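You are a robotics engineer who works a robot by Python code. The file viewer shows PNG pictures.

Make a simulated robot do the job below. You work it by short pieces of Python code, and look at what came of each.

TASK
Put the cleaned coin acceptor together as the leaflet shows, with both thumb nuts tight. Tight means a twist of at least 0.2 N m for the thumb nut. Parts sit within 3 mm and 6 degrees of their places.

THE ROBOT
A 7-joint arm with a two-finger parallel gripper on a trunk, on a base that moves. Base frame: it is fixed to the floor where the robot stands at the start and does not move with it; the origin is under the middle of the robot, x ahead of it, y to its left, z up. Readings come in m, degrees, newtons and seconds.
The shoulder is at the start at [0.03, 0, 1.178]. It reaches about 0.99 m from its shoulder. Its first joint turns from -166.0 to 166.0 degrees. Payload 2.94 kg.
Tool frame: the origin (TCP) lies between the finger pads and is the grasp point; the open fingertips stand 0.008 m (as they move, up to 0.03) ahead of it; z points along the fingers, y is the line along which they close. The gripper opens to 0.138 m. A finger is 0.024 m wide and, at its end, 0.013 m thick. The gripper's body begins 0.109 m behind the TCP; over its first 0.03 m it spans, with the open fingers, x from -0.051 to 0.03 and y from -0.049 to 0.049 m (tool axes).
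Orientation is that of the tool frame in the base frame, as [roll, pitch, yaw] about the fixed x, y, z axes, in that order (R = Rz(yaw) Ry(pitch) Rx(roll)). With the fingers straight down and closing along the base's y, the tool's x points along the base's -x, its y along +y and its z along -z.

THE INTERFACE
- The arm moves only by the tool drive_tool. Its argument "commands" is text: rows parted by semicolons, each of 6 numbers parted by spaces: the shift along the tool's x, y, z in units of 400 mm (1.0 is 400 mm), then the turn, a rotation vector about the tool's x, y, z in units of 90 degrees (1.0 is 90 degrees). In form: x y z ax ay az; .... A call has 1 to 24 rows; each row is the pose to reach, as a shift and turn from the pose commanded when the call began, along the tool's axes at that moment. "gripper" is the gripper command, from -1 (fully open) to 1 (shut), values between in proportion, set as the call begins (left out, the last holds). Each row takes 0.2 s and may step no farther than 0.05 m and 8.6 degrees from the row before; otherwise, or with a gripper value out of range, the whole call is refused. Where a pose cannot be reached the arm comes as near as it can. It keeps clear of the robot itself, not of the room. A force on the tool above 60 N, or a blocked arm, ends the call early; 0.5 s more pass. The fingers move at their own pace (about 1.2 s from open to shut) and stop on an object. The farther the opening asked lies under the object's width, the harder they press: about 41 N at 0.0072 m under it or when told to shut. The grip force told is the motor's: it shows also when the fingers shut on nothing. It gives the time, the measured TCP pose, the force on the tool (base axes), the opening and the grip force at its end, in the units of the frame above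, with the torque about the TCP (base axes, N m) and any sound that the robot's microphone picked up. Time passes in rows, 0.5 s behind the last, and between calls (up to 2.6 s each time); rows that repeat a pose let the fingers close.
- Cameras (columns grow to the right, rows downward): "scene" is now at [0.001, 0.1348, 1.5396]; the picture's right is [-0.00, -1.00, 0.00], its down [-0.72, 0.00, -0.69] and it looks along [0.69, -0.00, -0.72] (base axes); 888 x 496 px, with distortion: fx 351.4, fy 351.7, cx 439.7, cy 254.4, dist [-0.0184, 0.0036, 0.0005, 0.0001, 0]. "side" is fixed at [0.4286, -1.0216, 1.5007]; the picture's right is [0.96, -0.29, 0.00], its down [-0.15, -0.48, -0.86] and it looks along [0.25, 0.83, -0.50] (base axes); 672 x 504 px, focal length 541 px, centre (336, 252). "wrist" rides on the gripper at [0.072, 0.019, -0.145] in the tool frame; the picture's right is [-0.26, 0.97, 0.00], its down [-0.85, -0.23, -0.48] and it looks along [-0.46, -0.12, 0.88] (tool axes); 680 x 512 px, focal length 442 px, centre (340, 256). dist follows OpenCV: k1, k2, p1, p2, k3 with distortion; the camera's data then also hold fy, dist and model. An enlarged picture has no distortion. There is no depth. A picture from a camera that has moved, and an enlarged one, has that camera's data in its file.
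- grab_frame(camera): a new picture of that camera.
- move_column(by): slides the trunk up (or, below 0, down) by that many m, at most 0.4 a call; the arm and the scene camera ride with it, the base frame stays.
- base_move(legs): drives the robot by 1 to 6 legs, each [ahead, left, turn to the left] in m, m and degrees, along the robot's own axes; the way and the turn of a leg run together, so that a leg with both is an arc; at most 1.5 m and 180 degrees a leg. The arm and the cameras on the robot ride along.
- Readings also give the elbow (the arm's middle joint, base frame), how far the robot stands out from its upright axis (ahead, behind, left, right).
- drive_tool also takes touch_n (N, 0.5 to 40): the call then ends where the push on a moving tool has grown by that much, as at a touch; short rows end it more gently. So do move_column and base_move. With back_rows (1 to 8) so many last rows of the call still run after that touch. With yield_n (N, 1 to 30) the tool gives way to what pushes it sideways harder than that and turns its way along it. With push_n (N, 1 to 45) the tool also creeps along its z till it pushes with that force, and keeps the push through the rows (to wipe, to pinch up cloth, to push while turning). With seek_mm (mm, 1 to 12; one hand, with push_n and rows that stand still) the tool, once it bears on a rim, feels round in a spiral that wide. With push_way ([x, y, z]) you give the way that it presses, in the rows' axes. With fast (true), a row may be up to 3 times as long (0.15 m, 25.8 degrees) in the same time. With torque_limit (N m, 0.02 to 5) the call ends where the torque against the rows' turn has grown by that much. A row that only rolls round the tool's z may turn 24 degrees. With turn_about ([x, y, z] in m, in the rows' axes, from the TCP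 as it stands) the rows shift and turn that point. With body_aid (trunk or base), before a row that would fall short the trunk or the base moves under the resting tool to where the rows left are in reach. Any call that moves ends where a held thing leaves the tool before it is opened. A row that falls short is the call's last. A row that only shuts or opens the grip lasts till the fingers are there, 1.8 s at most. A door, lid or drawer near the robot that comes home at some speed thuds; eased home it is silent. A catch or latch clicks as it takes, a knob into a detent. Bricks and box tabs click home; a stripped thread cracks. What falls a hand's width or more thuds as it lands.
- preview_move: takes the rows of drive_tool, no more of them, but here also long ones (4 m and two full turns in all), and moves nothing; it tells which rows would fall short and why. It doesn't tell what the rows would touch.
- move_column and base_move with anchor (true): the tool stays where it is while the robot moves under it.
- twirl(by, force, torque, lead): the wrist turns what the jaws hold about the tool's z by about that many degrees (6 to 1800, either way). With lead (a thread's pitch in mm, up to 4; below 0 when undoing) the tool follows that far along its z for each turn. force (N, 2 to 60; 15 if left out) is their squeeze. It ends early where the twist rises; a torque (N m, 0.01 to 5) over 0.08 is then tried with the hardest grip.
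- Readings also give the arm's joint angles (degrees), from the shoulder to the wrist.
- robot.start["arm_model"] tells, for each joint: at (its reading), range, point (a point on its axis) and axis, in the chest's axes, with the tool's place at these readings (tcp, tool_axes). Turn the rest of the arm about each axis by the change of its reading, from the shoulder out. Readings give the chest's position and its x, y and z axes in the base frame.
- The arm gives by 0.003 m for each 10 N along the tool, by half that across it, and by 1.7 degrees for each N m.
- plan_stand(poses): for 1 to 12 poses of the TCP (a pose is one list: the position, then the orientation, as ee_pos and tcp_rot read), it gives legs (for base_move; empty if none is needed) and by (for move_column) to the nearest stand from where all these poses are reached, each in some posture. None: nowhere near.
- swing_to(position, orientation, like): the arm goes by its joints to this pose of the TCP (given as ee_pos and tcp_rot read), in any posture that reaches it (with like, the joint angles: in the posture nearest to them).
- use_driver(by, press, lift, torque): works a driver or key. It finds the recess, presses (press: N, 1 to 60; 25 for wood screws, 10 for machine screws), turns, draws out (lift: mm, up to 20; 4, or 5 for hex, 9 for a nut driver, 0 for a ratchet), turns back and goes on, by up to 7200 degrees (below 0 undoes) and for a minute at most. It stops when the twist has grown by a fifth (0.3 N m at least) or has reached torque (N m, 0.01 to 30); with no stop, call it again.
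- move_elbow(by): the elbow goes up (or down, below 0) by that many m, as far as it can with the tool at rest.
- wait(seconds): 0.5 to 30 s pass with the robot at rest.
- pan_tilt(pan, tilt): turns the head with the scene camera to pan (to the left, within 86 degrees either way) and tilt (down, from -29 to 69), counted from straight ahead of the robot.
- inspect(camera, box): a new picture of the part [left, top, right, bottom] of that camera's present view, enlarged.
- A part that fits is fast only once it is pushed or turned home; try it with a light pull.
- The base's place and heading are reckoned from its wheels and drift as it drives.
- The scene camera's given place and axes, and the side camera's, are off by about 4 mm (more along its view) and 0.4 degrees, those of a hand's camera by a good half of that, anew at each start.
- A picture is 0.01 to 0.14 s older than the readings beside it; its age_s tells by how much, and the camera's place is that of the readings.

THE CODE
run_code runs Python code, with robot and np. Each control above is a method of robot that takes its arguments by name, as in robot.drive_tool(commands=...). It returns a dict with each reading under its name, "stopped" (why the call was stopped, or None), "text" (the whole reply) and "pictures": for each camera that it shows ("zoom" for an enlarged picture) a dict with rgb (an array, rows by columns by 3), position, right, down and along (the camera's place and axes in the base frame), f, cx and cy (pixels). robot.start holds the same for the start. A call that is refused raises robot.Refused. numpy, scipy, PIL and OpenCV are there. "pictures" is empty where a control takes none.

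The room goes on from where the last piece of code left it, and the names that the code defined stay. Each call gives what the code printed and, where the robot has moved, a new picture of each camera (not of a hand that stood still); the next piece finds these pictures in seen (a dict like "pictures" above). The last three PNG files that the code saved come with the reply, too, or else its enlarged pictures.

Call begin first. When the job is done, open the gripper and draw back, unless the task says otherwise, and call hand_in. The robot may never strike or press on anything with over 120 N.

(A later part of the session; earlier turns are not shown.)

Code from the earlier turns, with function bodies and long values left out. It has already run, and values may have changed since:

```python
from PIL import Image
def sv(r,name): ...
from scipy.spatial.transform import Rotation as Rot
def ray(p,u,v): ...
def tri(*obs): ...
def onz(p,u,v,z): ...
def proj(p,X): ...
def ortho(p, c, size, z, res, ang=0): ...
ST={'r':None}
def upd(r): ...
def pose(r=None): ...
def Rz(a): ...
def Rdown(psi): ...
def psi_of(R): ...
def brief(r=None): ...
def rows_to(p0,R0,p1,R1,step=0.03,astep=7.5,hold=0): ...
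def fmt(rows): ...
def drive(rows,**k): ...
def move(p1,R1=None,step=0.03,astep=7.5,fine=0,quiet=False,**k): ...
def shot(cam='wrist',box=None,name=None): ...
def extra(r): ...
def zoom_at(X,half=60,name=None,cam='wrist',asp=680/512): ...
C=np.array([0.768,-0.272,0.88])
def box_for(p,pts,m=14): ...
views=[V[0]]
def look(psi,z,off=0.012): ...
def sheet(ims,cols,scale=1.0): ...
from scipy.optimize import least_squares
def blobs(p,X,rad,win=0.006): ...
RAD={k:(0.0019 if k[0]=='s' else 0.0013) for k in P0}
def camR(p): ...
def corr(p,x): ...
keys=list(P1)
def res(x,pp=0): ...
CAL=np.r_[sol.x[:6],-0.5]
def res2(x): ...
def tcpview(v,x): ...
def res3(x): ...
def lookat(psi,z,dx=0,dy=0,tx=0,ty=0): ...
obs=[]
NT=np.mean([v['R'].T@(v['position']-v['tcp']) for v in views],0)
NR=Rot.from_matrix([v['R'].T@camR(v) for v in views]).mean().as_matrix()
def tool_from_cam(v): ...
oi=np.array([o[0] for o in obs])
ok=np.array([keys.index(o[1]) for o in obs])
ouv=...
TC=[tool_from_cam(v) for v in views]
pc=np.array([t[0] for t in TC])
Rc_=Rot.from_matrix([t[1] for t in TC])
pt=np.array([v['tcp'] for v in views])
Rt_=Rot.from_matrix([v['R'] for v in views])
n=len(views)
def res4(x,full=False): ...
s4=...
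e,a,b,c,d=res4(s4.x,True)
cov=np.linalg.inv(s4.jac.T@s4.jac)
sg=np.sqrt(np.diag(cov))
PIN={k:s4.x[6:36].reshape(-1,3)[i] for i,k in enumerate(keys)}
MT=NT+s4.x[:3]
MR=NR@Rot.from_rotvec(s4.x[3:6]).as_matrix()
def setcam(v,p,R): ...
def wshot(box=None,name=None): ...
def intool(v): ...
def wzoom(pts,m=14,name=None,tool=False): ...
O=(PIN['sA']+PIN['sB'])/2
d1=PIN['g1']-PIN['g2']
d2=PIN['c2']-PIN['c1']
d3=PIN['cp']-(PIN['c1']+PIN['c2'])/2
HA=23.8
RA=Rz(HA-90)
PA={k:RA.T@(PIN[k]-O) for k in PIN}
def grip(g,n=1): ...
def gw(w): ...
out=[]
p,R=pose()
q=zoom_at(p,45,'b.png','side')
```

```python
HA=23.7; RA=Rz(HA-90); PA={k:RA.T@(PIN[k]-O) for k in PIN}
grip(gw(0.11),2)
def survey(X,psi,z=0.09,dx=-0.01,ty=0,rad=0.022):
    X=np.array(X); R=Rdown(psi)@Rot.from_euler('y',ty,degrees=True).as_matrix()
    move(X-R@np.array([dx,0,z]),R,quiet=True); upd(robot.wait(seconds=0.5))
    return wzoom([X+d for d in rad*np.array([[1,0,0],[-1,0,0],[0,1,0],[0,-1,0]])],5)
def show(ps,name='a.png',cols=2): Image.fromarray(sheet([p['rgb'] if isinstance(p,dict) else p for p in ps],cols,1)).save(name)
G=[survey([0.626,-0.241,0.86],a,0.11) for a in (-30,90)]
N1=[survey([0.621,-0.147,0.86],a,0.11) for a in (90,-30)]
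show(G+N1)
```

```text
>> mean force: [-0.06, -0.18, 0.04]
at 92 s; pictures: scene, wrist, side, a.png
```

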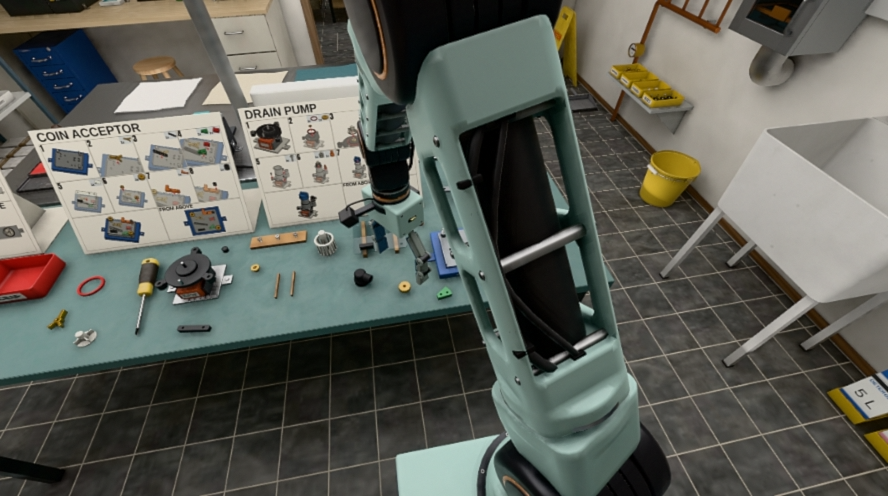

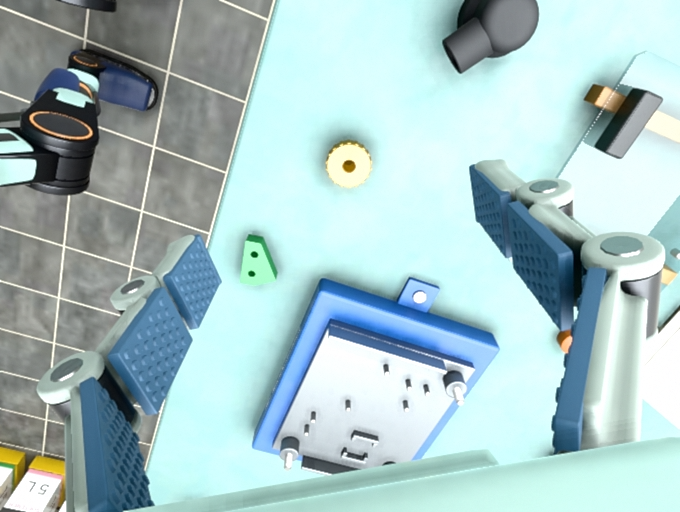

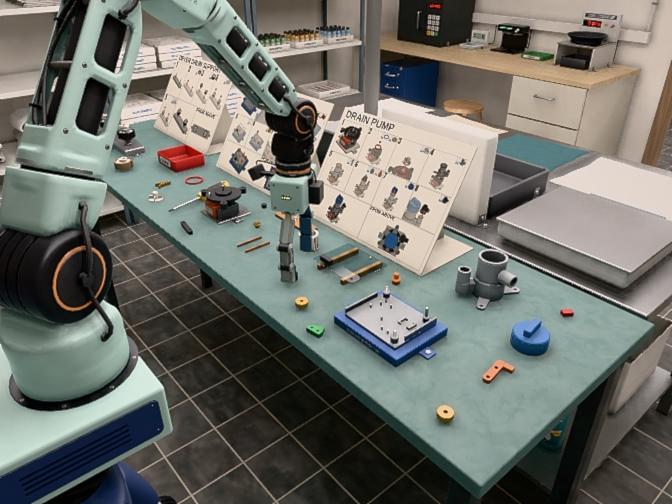

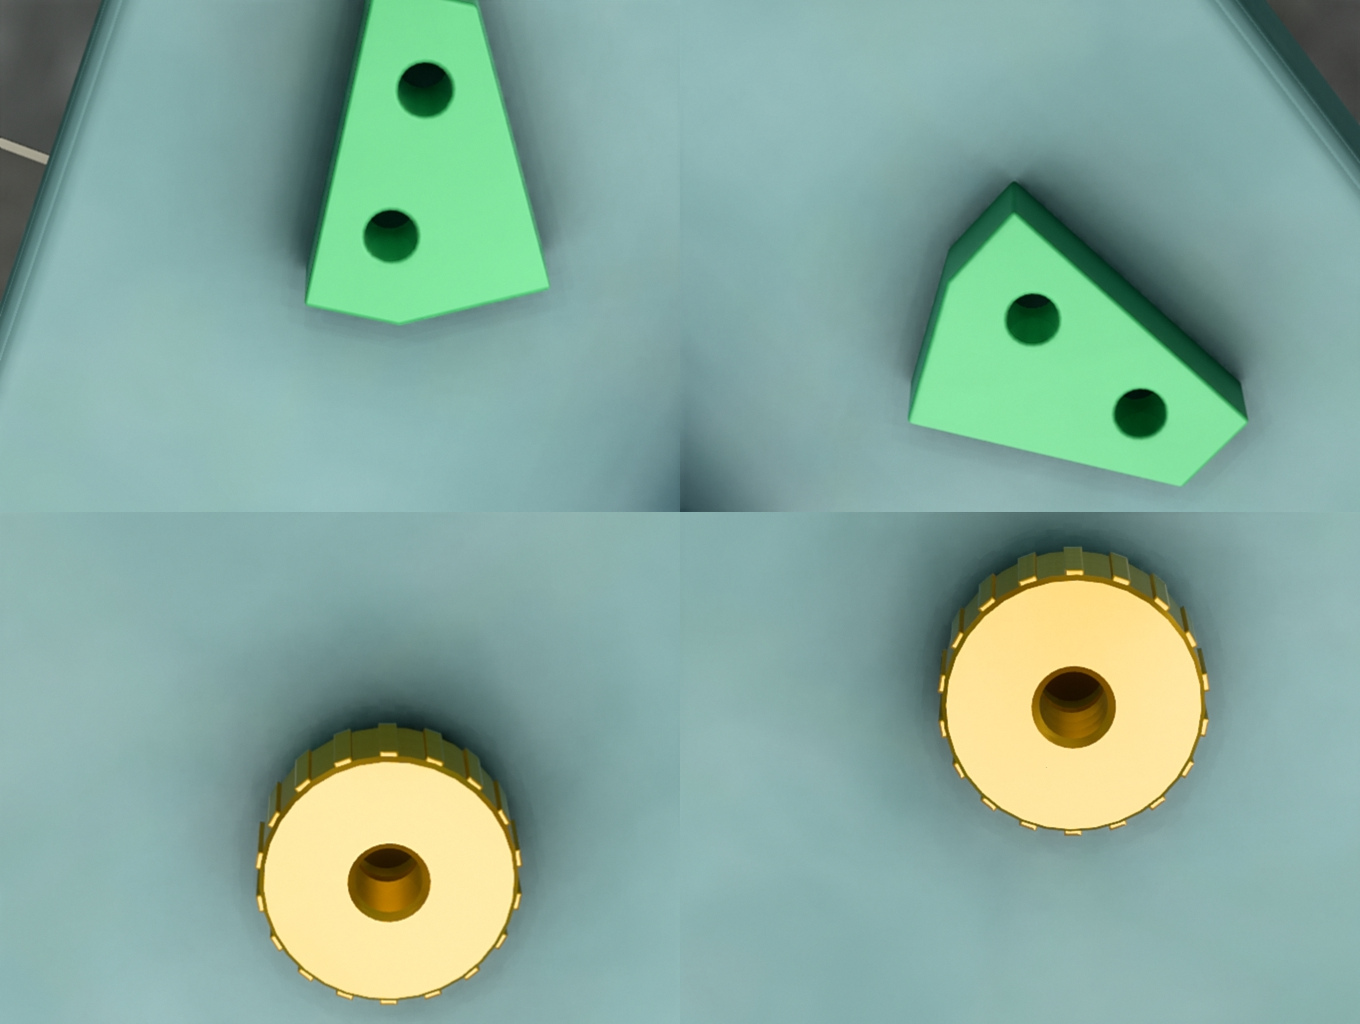

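```python
for n,a,b in [('hN',(425.5,89.5),(1140-680,413)),('hW',(391,235.5),(1032.5-680,319)),('c1',(306,303),(1014-680,213)),('c2',(400,323),(945-680,285)),('apex',(549,287),(909-680,422))]:
    X,e=tri((G[0],*a),(G[1],*b)); print(n,X,np.round(e,4))
X,e=tri((N1[0],389,882-512),(N1[1],1073.5-680,707-512)); print('nut',X,e); NUT1=X
zt=0.864
print('nut dia',np.linalg.norm(onz(N1[0],257,880-512,X[2])-onz(N1[0],521,880-512,X[2])),'hole',np.linalg.norm(onz(N1[0],348,882-512,X[2])-onz(N1[0],430,882-512,X[2])))
def vheight(p,top,bot,ztop):
    X=onz(p,*top,ztop); o,d=ray(p,*bot); t=((X-o)[:2]@d[:2])/(d[:2]@d[:2]); return ztop-(o+t*d)[2]
print('nut h',vheight(N1[0],(388,753-512),(388,724-512),X[2]),'green h',vheight(G[1],(1014-680,213),(1014-680,181),0.863))
CV=[]
for a in (24,-40):
    CV.append(survey([0.765,-0.04,0.865],a,0.15,-0.0,rad=0.075))
show(CV)
```

```text
hN [ 0.6187 -0.2229  0.8607] [0.0005 0.0005]
hW [ 0.6267 -0.2355  0.8607] [0.0005 0.0005]
c1 [ 0.6256 -0.2466  0.8605] [0.0005 0.0005]
c2 [ 0.634  -0.2413  0.8606] [0.0003 0.0003]
apex [ 0.6418 -0.2281  0.8606] [0.0005 0.0005]
nut [ 0.6184 -0.1373  0.8654] [2.0732348764488678e-05, 2.07323487644419e-05]
nut dia 0.026193590407220694 hole 0.008139022907761934
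nut h 0.009069789211566204 green h 0.010621506559923888
at 97 s; pictures: scene, wrist, side, a.png
```

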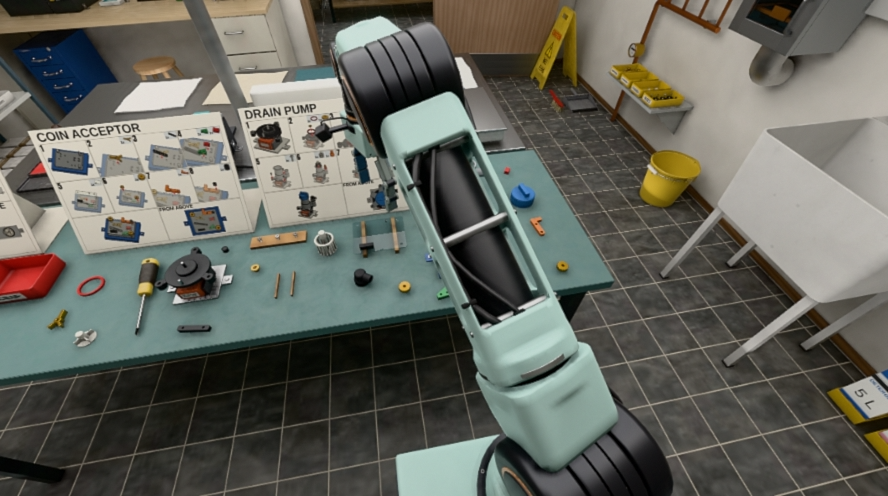

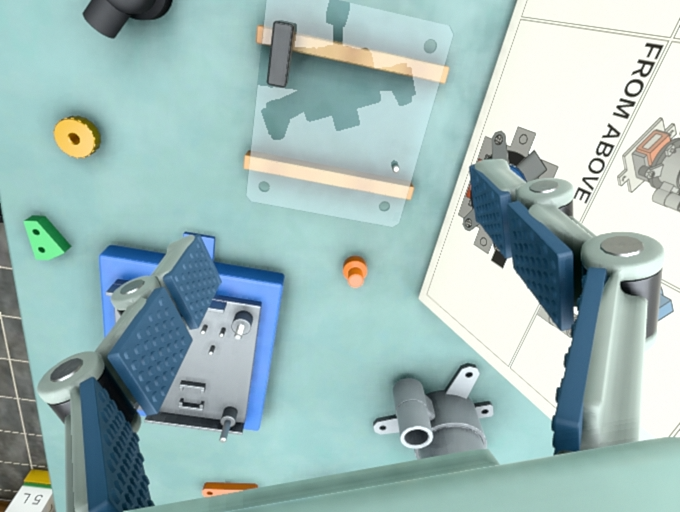

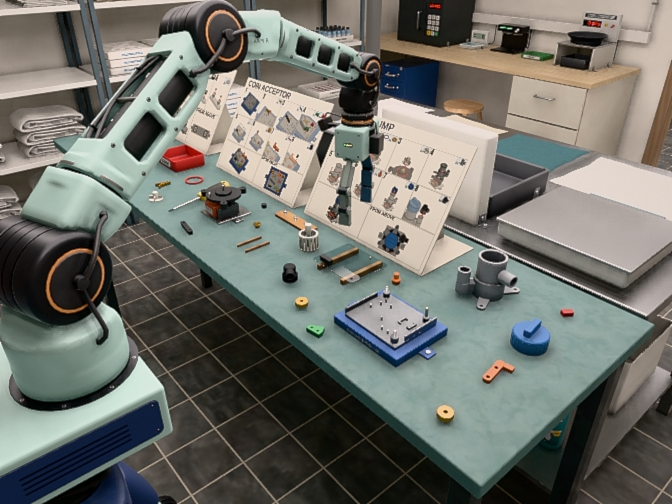

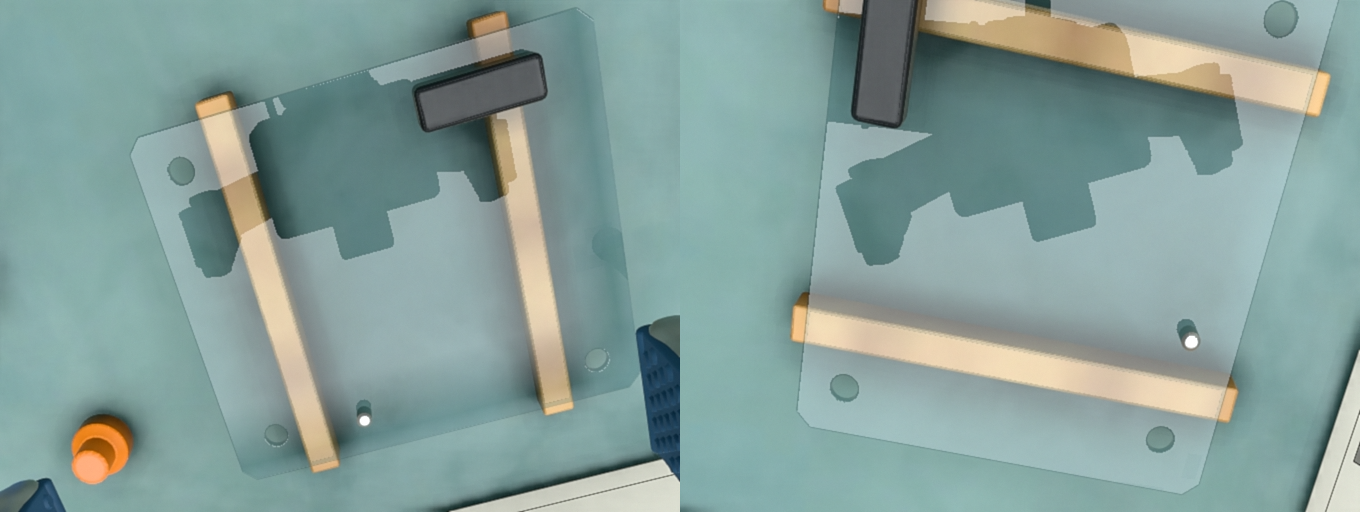

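```python
move([0.72,-0.2,1.03],0,quiet=True)
LV=[survey([0.905,-0.43,0.86],a,0.12,-0.02,rad=0.035) for a in (-40,70)]
RD=[wzoom([[1.118,-0.32,0.86]],30)]
N2=[survey([0.76,-0.49,0.86],a,0.11,-0.02) for a in (90,-50)]
show(LV+N2)
show(RD,'b.png',1)
```

```text
at 114 s; pictures: scene, wrist, side, a.png, b.png
```

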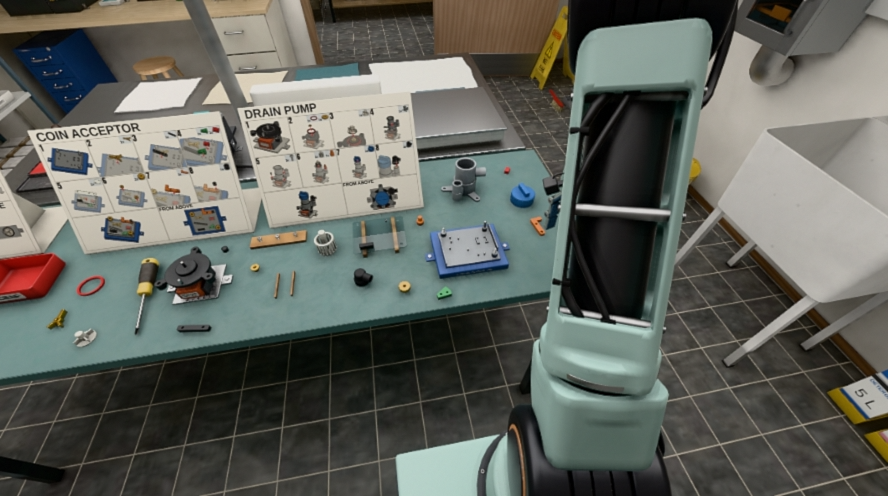

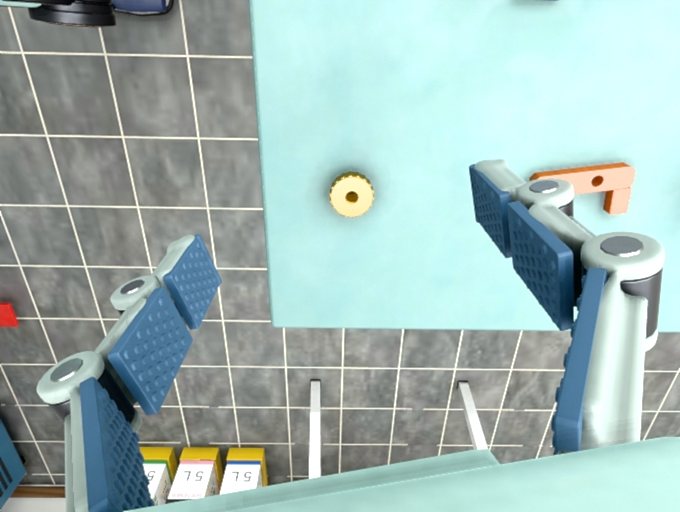

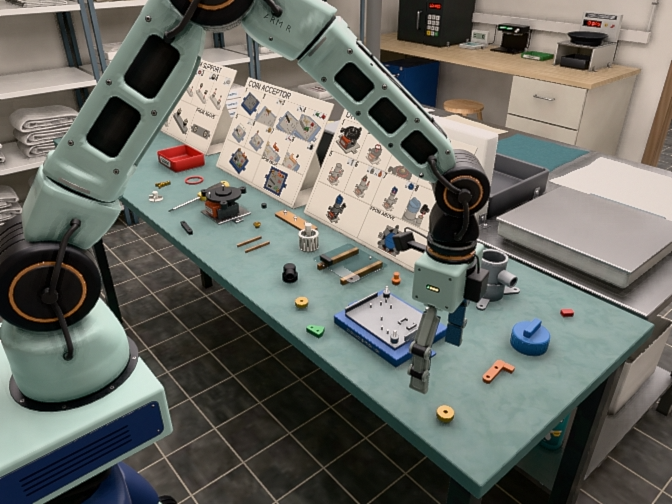

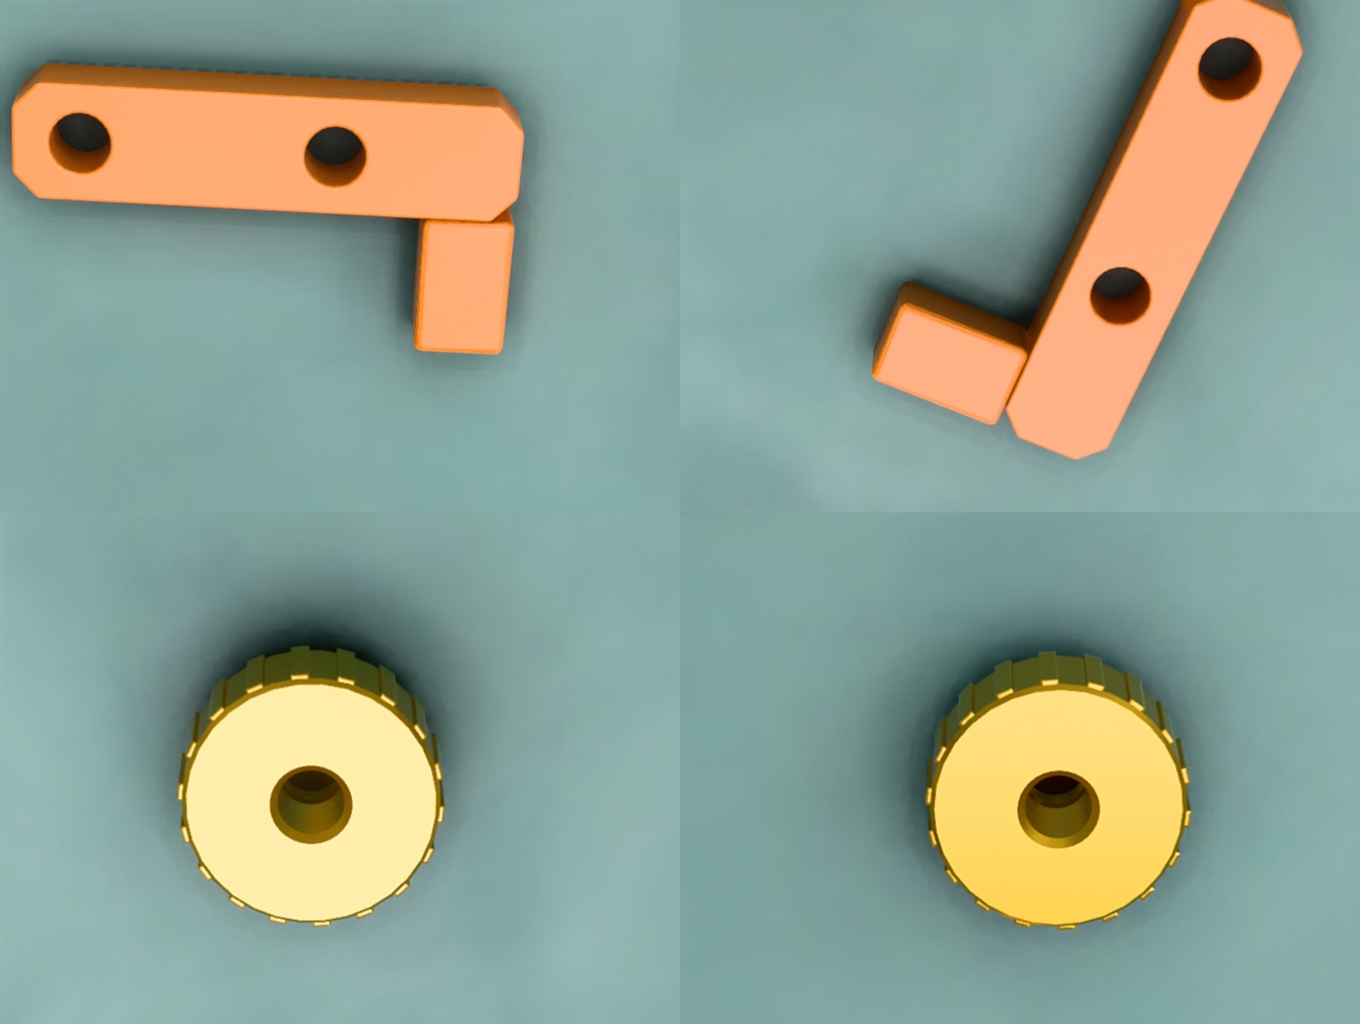

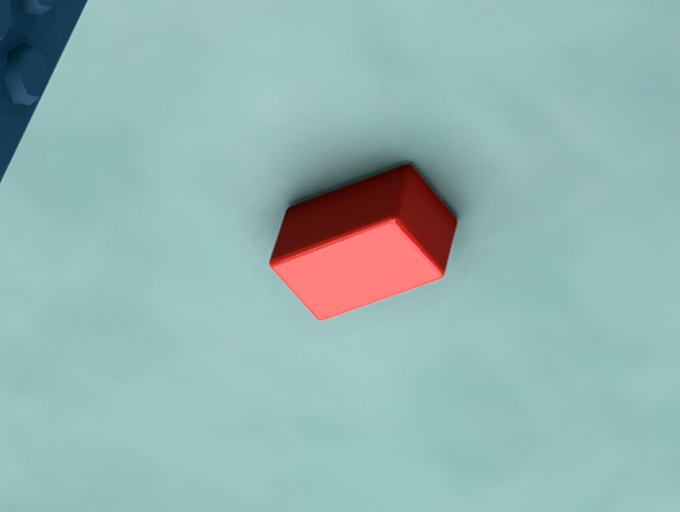

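```python
for n,a,b in [('h1',(80,142),(1229.5-680,68)),('h2',(335,156),(1120.5-680,295)),('cor',(39,198),(1186-680,2))]:
    X,e=tri((LV[0],*a),(LV[1],*b)); print(n,X,np.round(e,4))
X,e=tri((N2[0],311,804-512),(N2[1],1058.5-680,809-512)); print('nut',X,e); NUT2=X
for n,a,b in [('hA',(181,171),(844-680,387)),('hL',(276,435),(1160-680,439)),('hB',(597,359),(1281-680,19)),('pin',(365,420),(1191-680,341)),('hd',(424,131),(902-680,127))]:
    X,e=tri((CV[0],*a),(CV[1],*b)); print(n,X,np.round(e,4))
SPOT=np.array([0.72,-0.42])
move([*SPOT,0.95],HA); grip(gw(0.012),2)
move([*SPOT,0.895],HA)
def down(d,touch=3,step=0.002,way=None,**k):
    p,R=pose(); v=R.T@np.array([0,0,-d]) if way is None else R.T@(np.array(way)*d)
    n=int(min(24,max(1,np.ceil(abs(d)/step))))
    r=drive([np.r_[v*i/n/0.4,0,0,0] for i in range(1,n+1)],touch_n=touch,**k); brief(r); return r
r=down(0.02,3,0.001)
r=upd(robot.wait(seconds=1)); brief(r); extra(r)
w=wshot(); print(w['tcp'])
q=zoom_at([*SPOT,0.87],42,'a.png','side')
q=zoom_at(NUT2,42,'b.png','side')
```

```text
h1 [ 0.8707 -0.4355  0.8586] [0.0005 0.0005]
h2 [ 0.8961 -0.4198  0.8589] [0.0006 0.0006]
cor [ 0.8706 -0.4444  0.8573] [0.0007 0.0007]
nut [ 0.7634 -0.49    0.8651] [0.0001675208439334431, 0.00016752084393347713]
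hA [ 0.7387 -0.0912  0.8691] [0. 0.]
hL [ 0.8159 -0.0552  0.8691] [0. 0.]
hB [0.7756 0.0419 0.8685] [0.0002 0.0002]
pin [ 0.8038 -0.0278  0.8758] [0.0001 0.0001]
hd [ 0.7171 -0.0255  0.8793] [0.0003 0.0003]
t116 p [ 0.7198 -0.4184  0.9509] psi 23.8 zaxis [-0.0032 -0.0014] F [0.0, -0.1, 0.5] T [0.0, -0.02, 0.04] w 0.1101 gf 0.1 stop None
  >> mean force: [-0.01, -0.2, 0.11]
t118 p [ 0.7196 -0.4206  0.8946] psi 23.7 zaxis [ 0.0023 -0.0009] F [-1.2, 0.4, 1.0] T [0.01, -0.01, -0.01] w 0.0125 gf 0.1 stop None
  >> stopped in row 18: the force on the tool changed by as much as was asked; the commanded pose now lies on the row's line, as far along as the tool got
t122 p [ 0.7203 -0.4206  0.8781] psi 23.7 zaxis [ 0.0023 -0.0009] F [0.2, 0.3, 0.4] T [0.0, 0.03, -0.03] w 0.0125 gf 0.0 stop stopped in row 18: the force on the tool changed by as much as was asked; the commanded pose now lies on the row's line, as far along as the tool got
t123 p [ 0.7203 -0.4206  0.8781] psi 23.7 zaxis [ 0.0023 -0.0009] F [0.0, 0.7, 0.3] T [0.0, -0.02, 0.02] w 0.0125 gf 0.0 stop None
  >> mean force: [0.08, 0.06, 0.16]
[ 0.7197 -0.4212  0.8782]
at 123 s; pictures: scene, wrist, side, a.png, b.png
```

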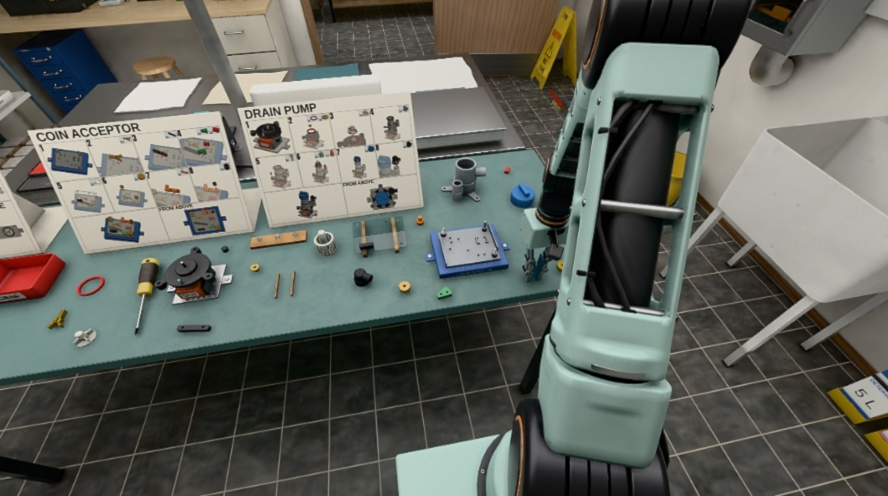

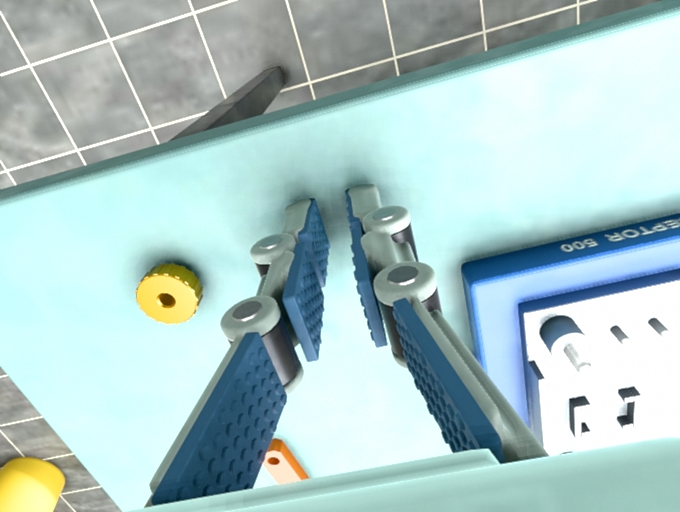

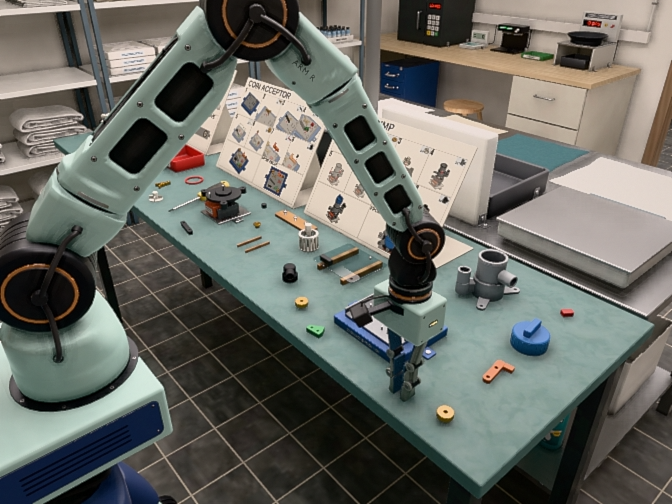

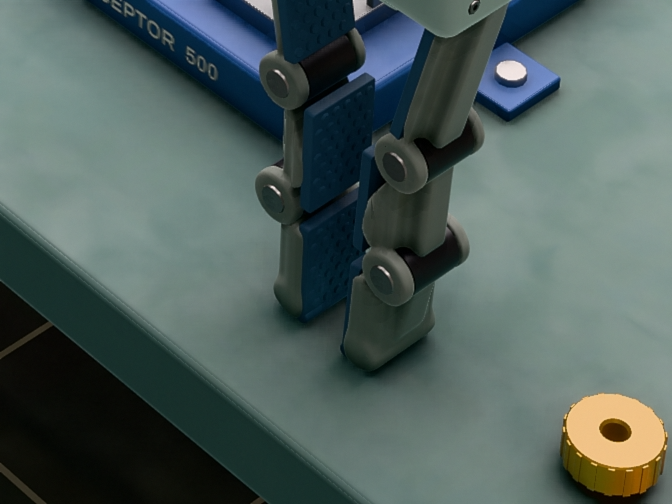

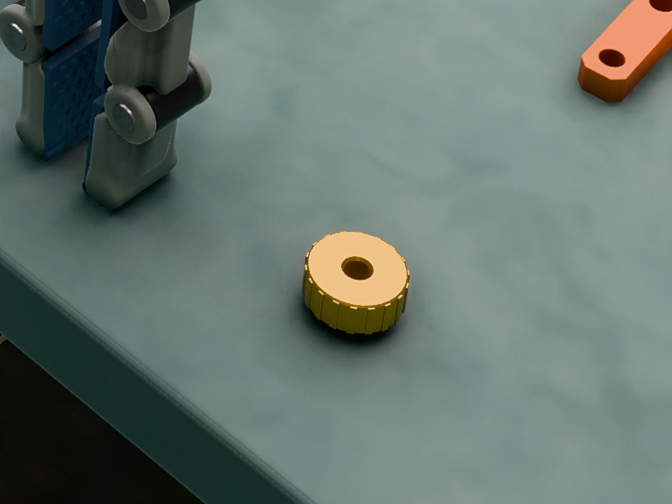

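```python
def extra(r):
    keys=('time:','ee_pos','tcp_rot','wrist_force','torque:','gripper_width','grip_force','joint angles','elbow','trunk travel','robot x','stands out','chest','head pan','joints allow','mean force')
    t=[l for l in r['text'].split('\n') if not l.startswith(keys)]
    if t: print('  >>',' | '.join(t)[:400])
def brief(r=None):
    r=r or ST['r']; p,R=pose(r)
    print('t%.0f'%r['time'],'p',p,'psi %.1f'%psi_of(R),'z',R[:2,2],'F',r.get('mean force',r['wrist_force']),'T',r['torque'],'w',r['gripper_width'],'gf',r['grip_force'],'STOP' if r['stopped'] else '')
def rel(d=(0,0,0),rv=(0,0,0),step=0.02,astep=6,hold=3,quiet=False,**k):
    p,R=pose(); v=R.T@np.array(d,float); w=R.T@np.array(rv,float)
    n=int(max(1,np.ceil(max(np.linalg.norm(v)/step,np.linalg.norm(w)/astep)-1e-9)))
    r=drive([np.r_[v*i/n/0.4,w*i/n/90] for i in list(range(1,n+1))+[n]*hold],**k)
    if not quiet: brief(r)
    return r
for i in range(2): rel([0,0,-0.0007])
rel([0,0,0.06])
grip(gw(0.06),2)
move([0.70,-0.38,0.97],HA); move([0.75,-0.26,0.955],HA)
def findpins(v,names=None,win=0.003,P=None):
    P=P or PIN; out={}
    for k in (names or P):
        b=blobs(v,P[k],RAD[k],win)
        if b is not None and 0.7*RAD[k]<b[2]<1.25*RAD[k]: out[k]=b[:2]
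    return out
def pnp(v,ob,sp=0.002,sr=0.001,P=None):
    P=P or PIN
    def mk(x): return setcam(v,v['tcp']+x[:3],Rot.from_rotvec(x[3:]).as_matrix()@v['R'])
    def f(x):
        q=mk(x); e=[(proj(q,P[k])-ob[k])/q['f']*((P[k]-q['position'])@q['along'])/0.00004 for k in ob]
        e=np.ravel(e); e=np.sign(e)*np.sqrt(2*(np.sqrt(1+e**2)-1)+1e-12)
        return np.r_[e,x[:3]/sp,x[3:]/sr]
    s=least_squares(f,np.zeros(6),x_scale=0.001); q=mk(s.x); q['rms']=np.sqrt((s.fun[:-6]**2).mean())*0.04; q['dx']=s.x
    return q
def loc(names=None):
    v=wzoom([PIN[k] for k in (names or PIN)],10); ob=findpins(v,names); q=pnp(v,ob); q['n']=len(ob); return q
q0=loc(); print(q0['tcp'],q0['rms'],q0['n'],q0['dx'])
for d in [(0.0005,0,0),(0.0005,0,0),(0,0.0005,0),(0,0.0005,0),(-0.001,0,0),(0,-0.001,0),(0,0,-0.003),(0,0,-0.003),(0,0,0.006),(0.003,0,0),(-0.003,0,0)]:
    rel(d,quiet=True); q=loc(); print(np.array(d)*1000,(q['tcp']-q0['tcp'])*1000,np.degrees(Rot.from_matrix(q['R']@q0['R'].T).as_rotvec()),'%.3f'%q['rms'],q['n'],(pose()[0]-q['tcp'])*1000); q0=q
```

```text
t124 p [ 0.7202 -0.4202  0.878 ] psi 23.7 z [ 0.003  -0.0025] F [0.46, -1.54, 2.43] T [-0.03, 0.01, -0.02] w 0.0125 gf 0.1 
t125 p [ 0.7202 -0.4201  0.878 ] psi 23.7 z [ 0.003  -0.0025] F [0.61, -1.41, 2.7] T [-0.05, -0.01, 0.02] w 0.0125 gf 0.0 
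t126 p [ 0.7195 -0.4213  0.9377] psi 23.7 z [ 0.0023 -0.0009] F [0.17, 0.09, 0.49] T [0.01, 0.0, -0.02] w 0.0125 gf 0.1 
t128 p [ 0.7011 -0.3796  0.9707] psi 23.7 z [ 0.003  -0.0025] F [0.4, -0.4, 0.7] T [-0.01, 0.0, -0.02] w 0.0606 gf 0.1 
t130 p [ 0.7493 -0.2605  0.9533] psi 23.7 z [-0.0028  0.0064] F [-0.2, -0.6, 0.5] T [0.01, -0.01, 0.01] w 0.0606 gf 0.1 
[ 0.7489 -0.26    0.954 ] 0.01895528481282246 6 [ 0.0004 -0.0004  0.0002 -0.0002  0.0003  0.0002]
[0.5 0.  0. ] [-0.0316 -0.005  -0.036 ] [ 0.0514 -0.0341  0.0034] 0.020 6 [ 0.3959 -0.6387 -0.6936]
[0.5 0.  0. ] [0.9992 0.2703 0.023 ] [-0.0275  0.0127 -0.0019] 0.027 6 [ 1.8968  0.691  -0.2166]
[0.  0.5 0. ] [-0.0101 -0.0107  0.0104] [-0.0002 -0.0023 -0.0034] 0.026 6 [ 1.9068  0.7017 -0.227 ]
[0.  0.5 0. ] [-0.1585  0.9315 -0.0726] [ 0.0553  0.0208 -0.0092] 0.056 6 [ 0.5654  0.4702 -0.1543]
[-1.  0.  0.] [-1.09   -0.2195  0.0481] [-0.0112 -0.0214  0.0099] 0.046 6 [-0.0446  0.9897 -1.5024]
[ 0. -1.  0.] [ 0.2759 -0.9268  0.0271] [-0.0362  0.0133  0.0049] 0.022 6 [-0.1205  0.3165 -0.6296]
[ 0.  0. -3.] [-0.0425  0.0571 -3.0328] [-0.0128 -0.0267 -0.0082] 0.024 6 [-0.178  -0.2406 -1.2968]
[ 0.  0. -3.] [-0.0363 -0.0227 -2.9775] [0.0237 0.0084 0.0159] 0.024 6 [-0.5417 -0.3179  0.2807]
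[0. 0. 6.] [-0.0699  0.0442  5.7592] [-0.0244  0.0316 -0.0292] 0.021 6 [-0.6718 -0.3621 -0.4785]
[3. 0. 0.] [ 3.2289 -0.2758 -0.184 ] [-0.0171 -0.016  -0.0161] 0.151 7 [-0.7006  0.1137 -0.2945]
[-3.  0.  0.] [-2.9987  0.4154  0.0927] [ 0.0032 -0.0382  0.0147] 0.024 6 [ 0.9981  0.2983 -0.4872]
at 140 s; pictures: scene, wrist, side, 239_zoom.png, 242_zoom.png, 245_zoom.png
```

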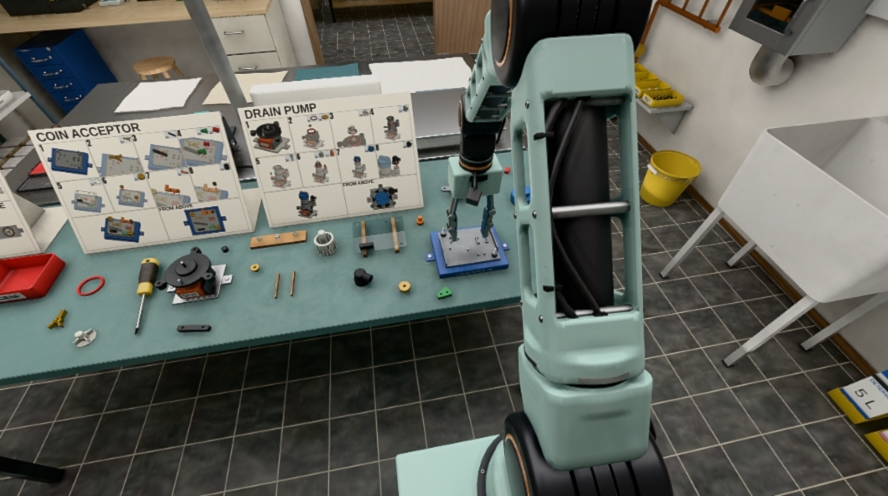

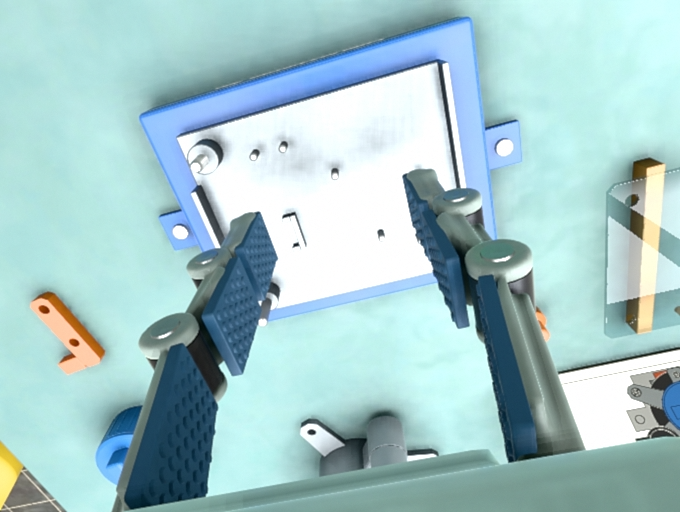

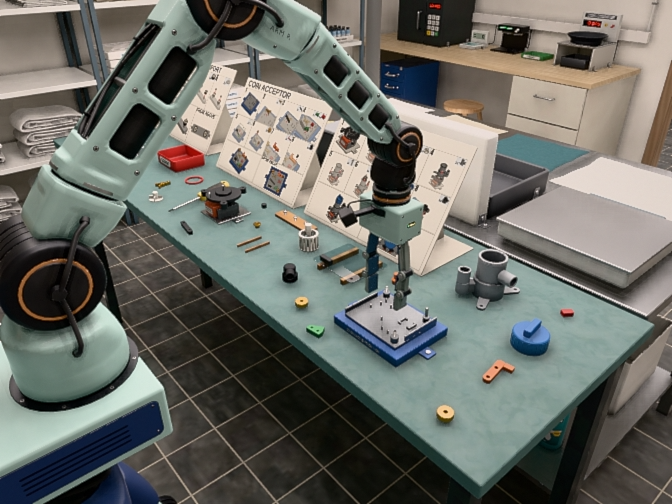

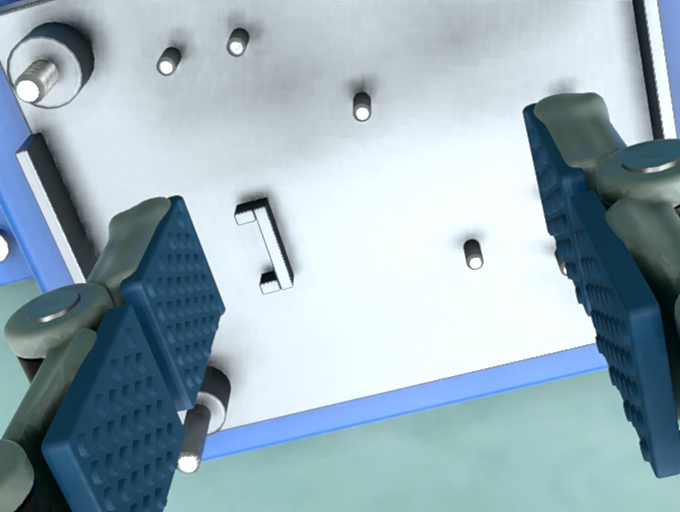

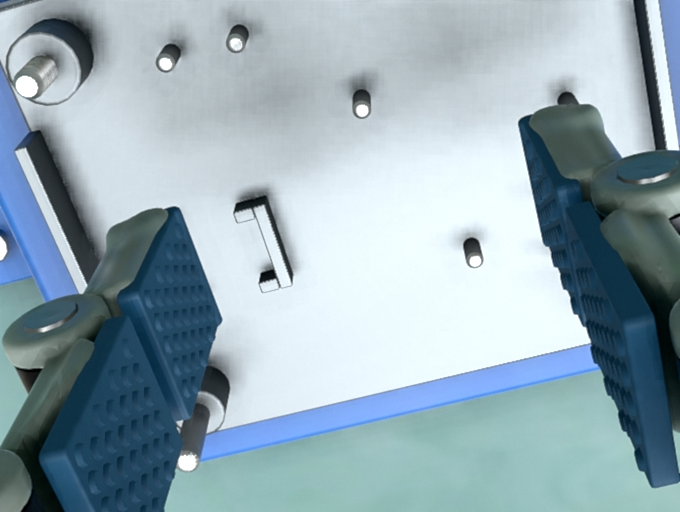

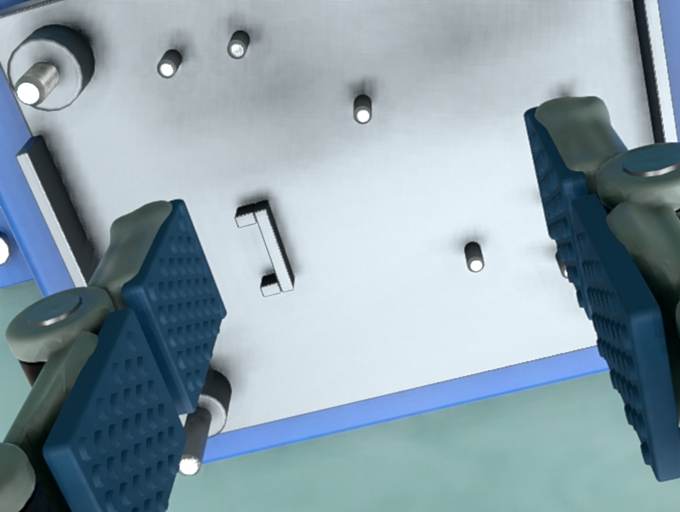

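```python
def base_pose():
    x,y,h=ST['r']['robot x, y, heading']; return np.array([x,y]),h
def home(z=1.06,ahead=0.42,psi=None):
    b,h=base_pose(); p,R=pose()
    if p[2]<z-0.01: move([p[0],p[1],z],R,quiet=True)
    move([*(b+ahead*np.array([np.cos(np.radians(h)),np.sin(np.radians(h))])),z],h if psi is None else psi)
STAND_A=base_pose()
home()
grip(gw(0.08),2)
r=upd(robot.base_move(legs=[[0,0.72,0]])); print(r['text'])
r=upd(robot.pan_tilt(pan=0,tilt=50))
```

```text
t143 p [ 0.6204 -0.2718  1.0605] psi 23.7 z [-0.0025 -0.003 ] F [-0.3, 1.2, 0.4] T [0.01, 0.03, -0.04] w 0.0606 gf 0.0 
time: 150.1
ee_pos: [0.3357, 0.3929, 1.0607]
tcp_rot: [-179.9, -0.2, -155.8]
wrist_force: [-0.1, 0.3, 0.3]
torque: [-0.02, -0.02, -0.01]
gripper_width: 0.0805
grip_force: 0.0
joint angles: [-1.9, 10.3, -1.9, 118.5, 0.3, 51.5, -0.3]
elbow: [0.068, 0.2726, 1.5238]
trunk travel left (down, up): [-0.398, 0.056]
robot x, y, heading: [-0.0499, 0.2186, 24.1]
stands out: [0.473, 0.283, 0.283, 0.283]
chest position: [-0.0487, 0.2213, 1.176]
chest axes: [[0.9135, 0.4067, 0.0], [-0.4067, 0.9135, -0.0005], [-0.0002, 0.0005, 1.0]]
head pan, tilt: [-10.0, 50.1]
at 151 s; pictures: scene, wrist, side
```

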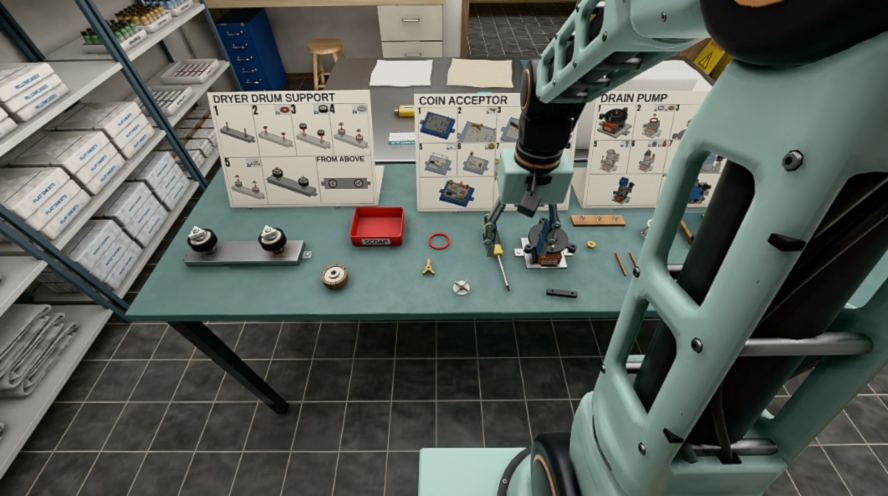

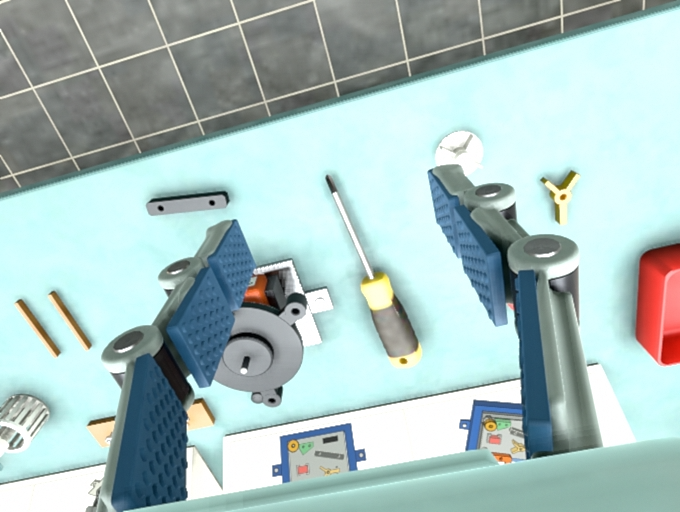

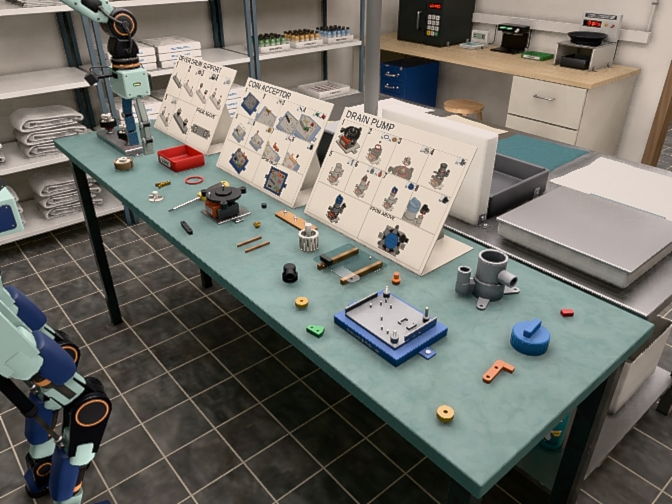

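```python
w=wshot(); X=onz(w,561,195,0.857); print(X); RAILg=onz(w,188,203,0.858); print(RAILg)
CR=[survey(X,a,0.11,-0.02,rad=0.028) for a in (-40,24,90)]
show(CR)
r=robot.inspect(camera="scene", box=[415,95,580,215]); sv(r,'b.png')
```

```text
[0.3619 0.5857 0.857 ]
[0.4174 0.2781 0.858 ]
at 160 s; pictures: scene, wrist, side, a.png, b.png
```

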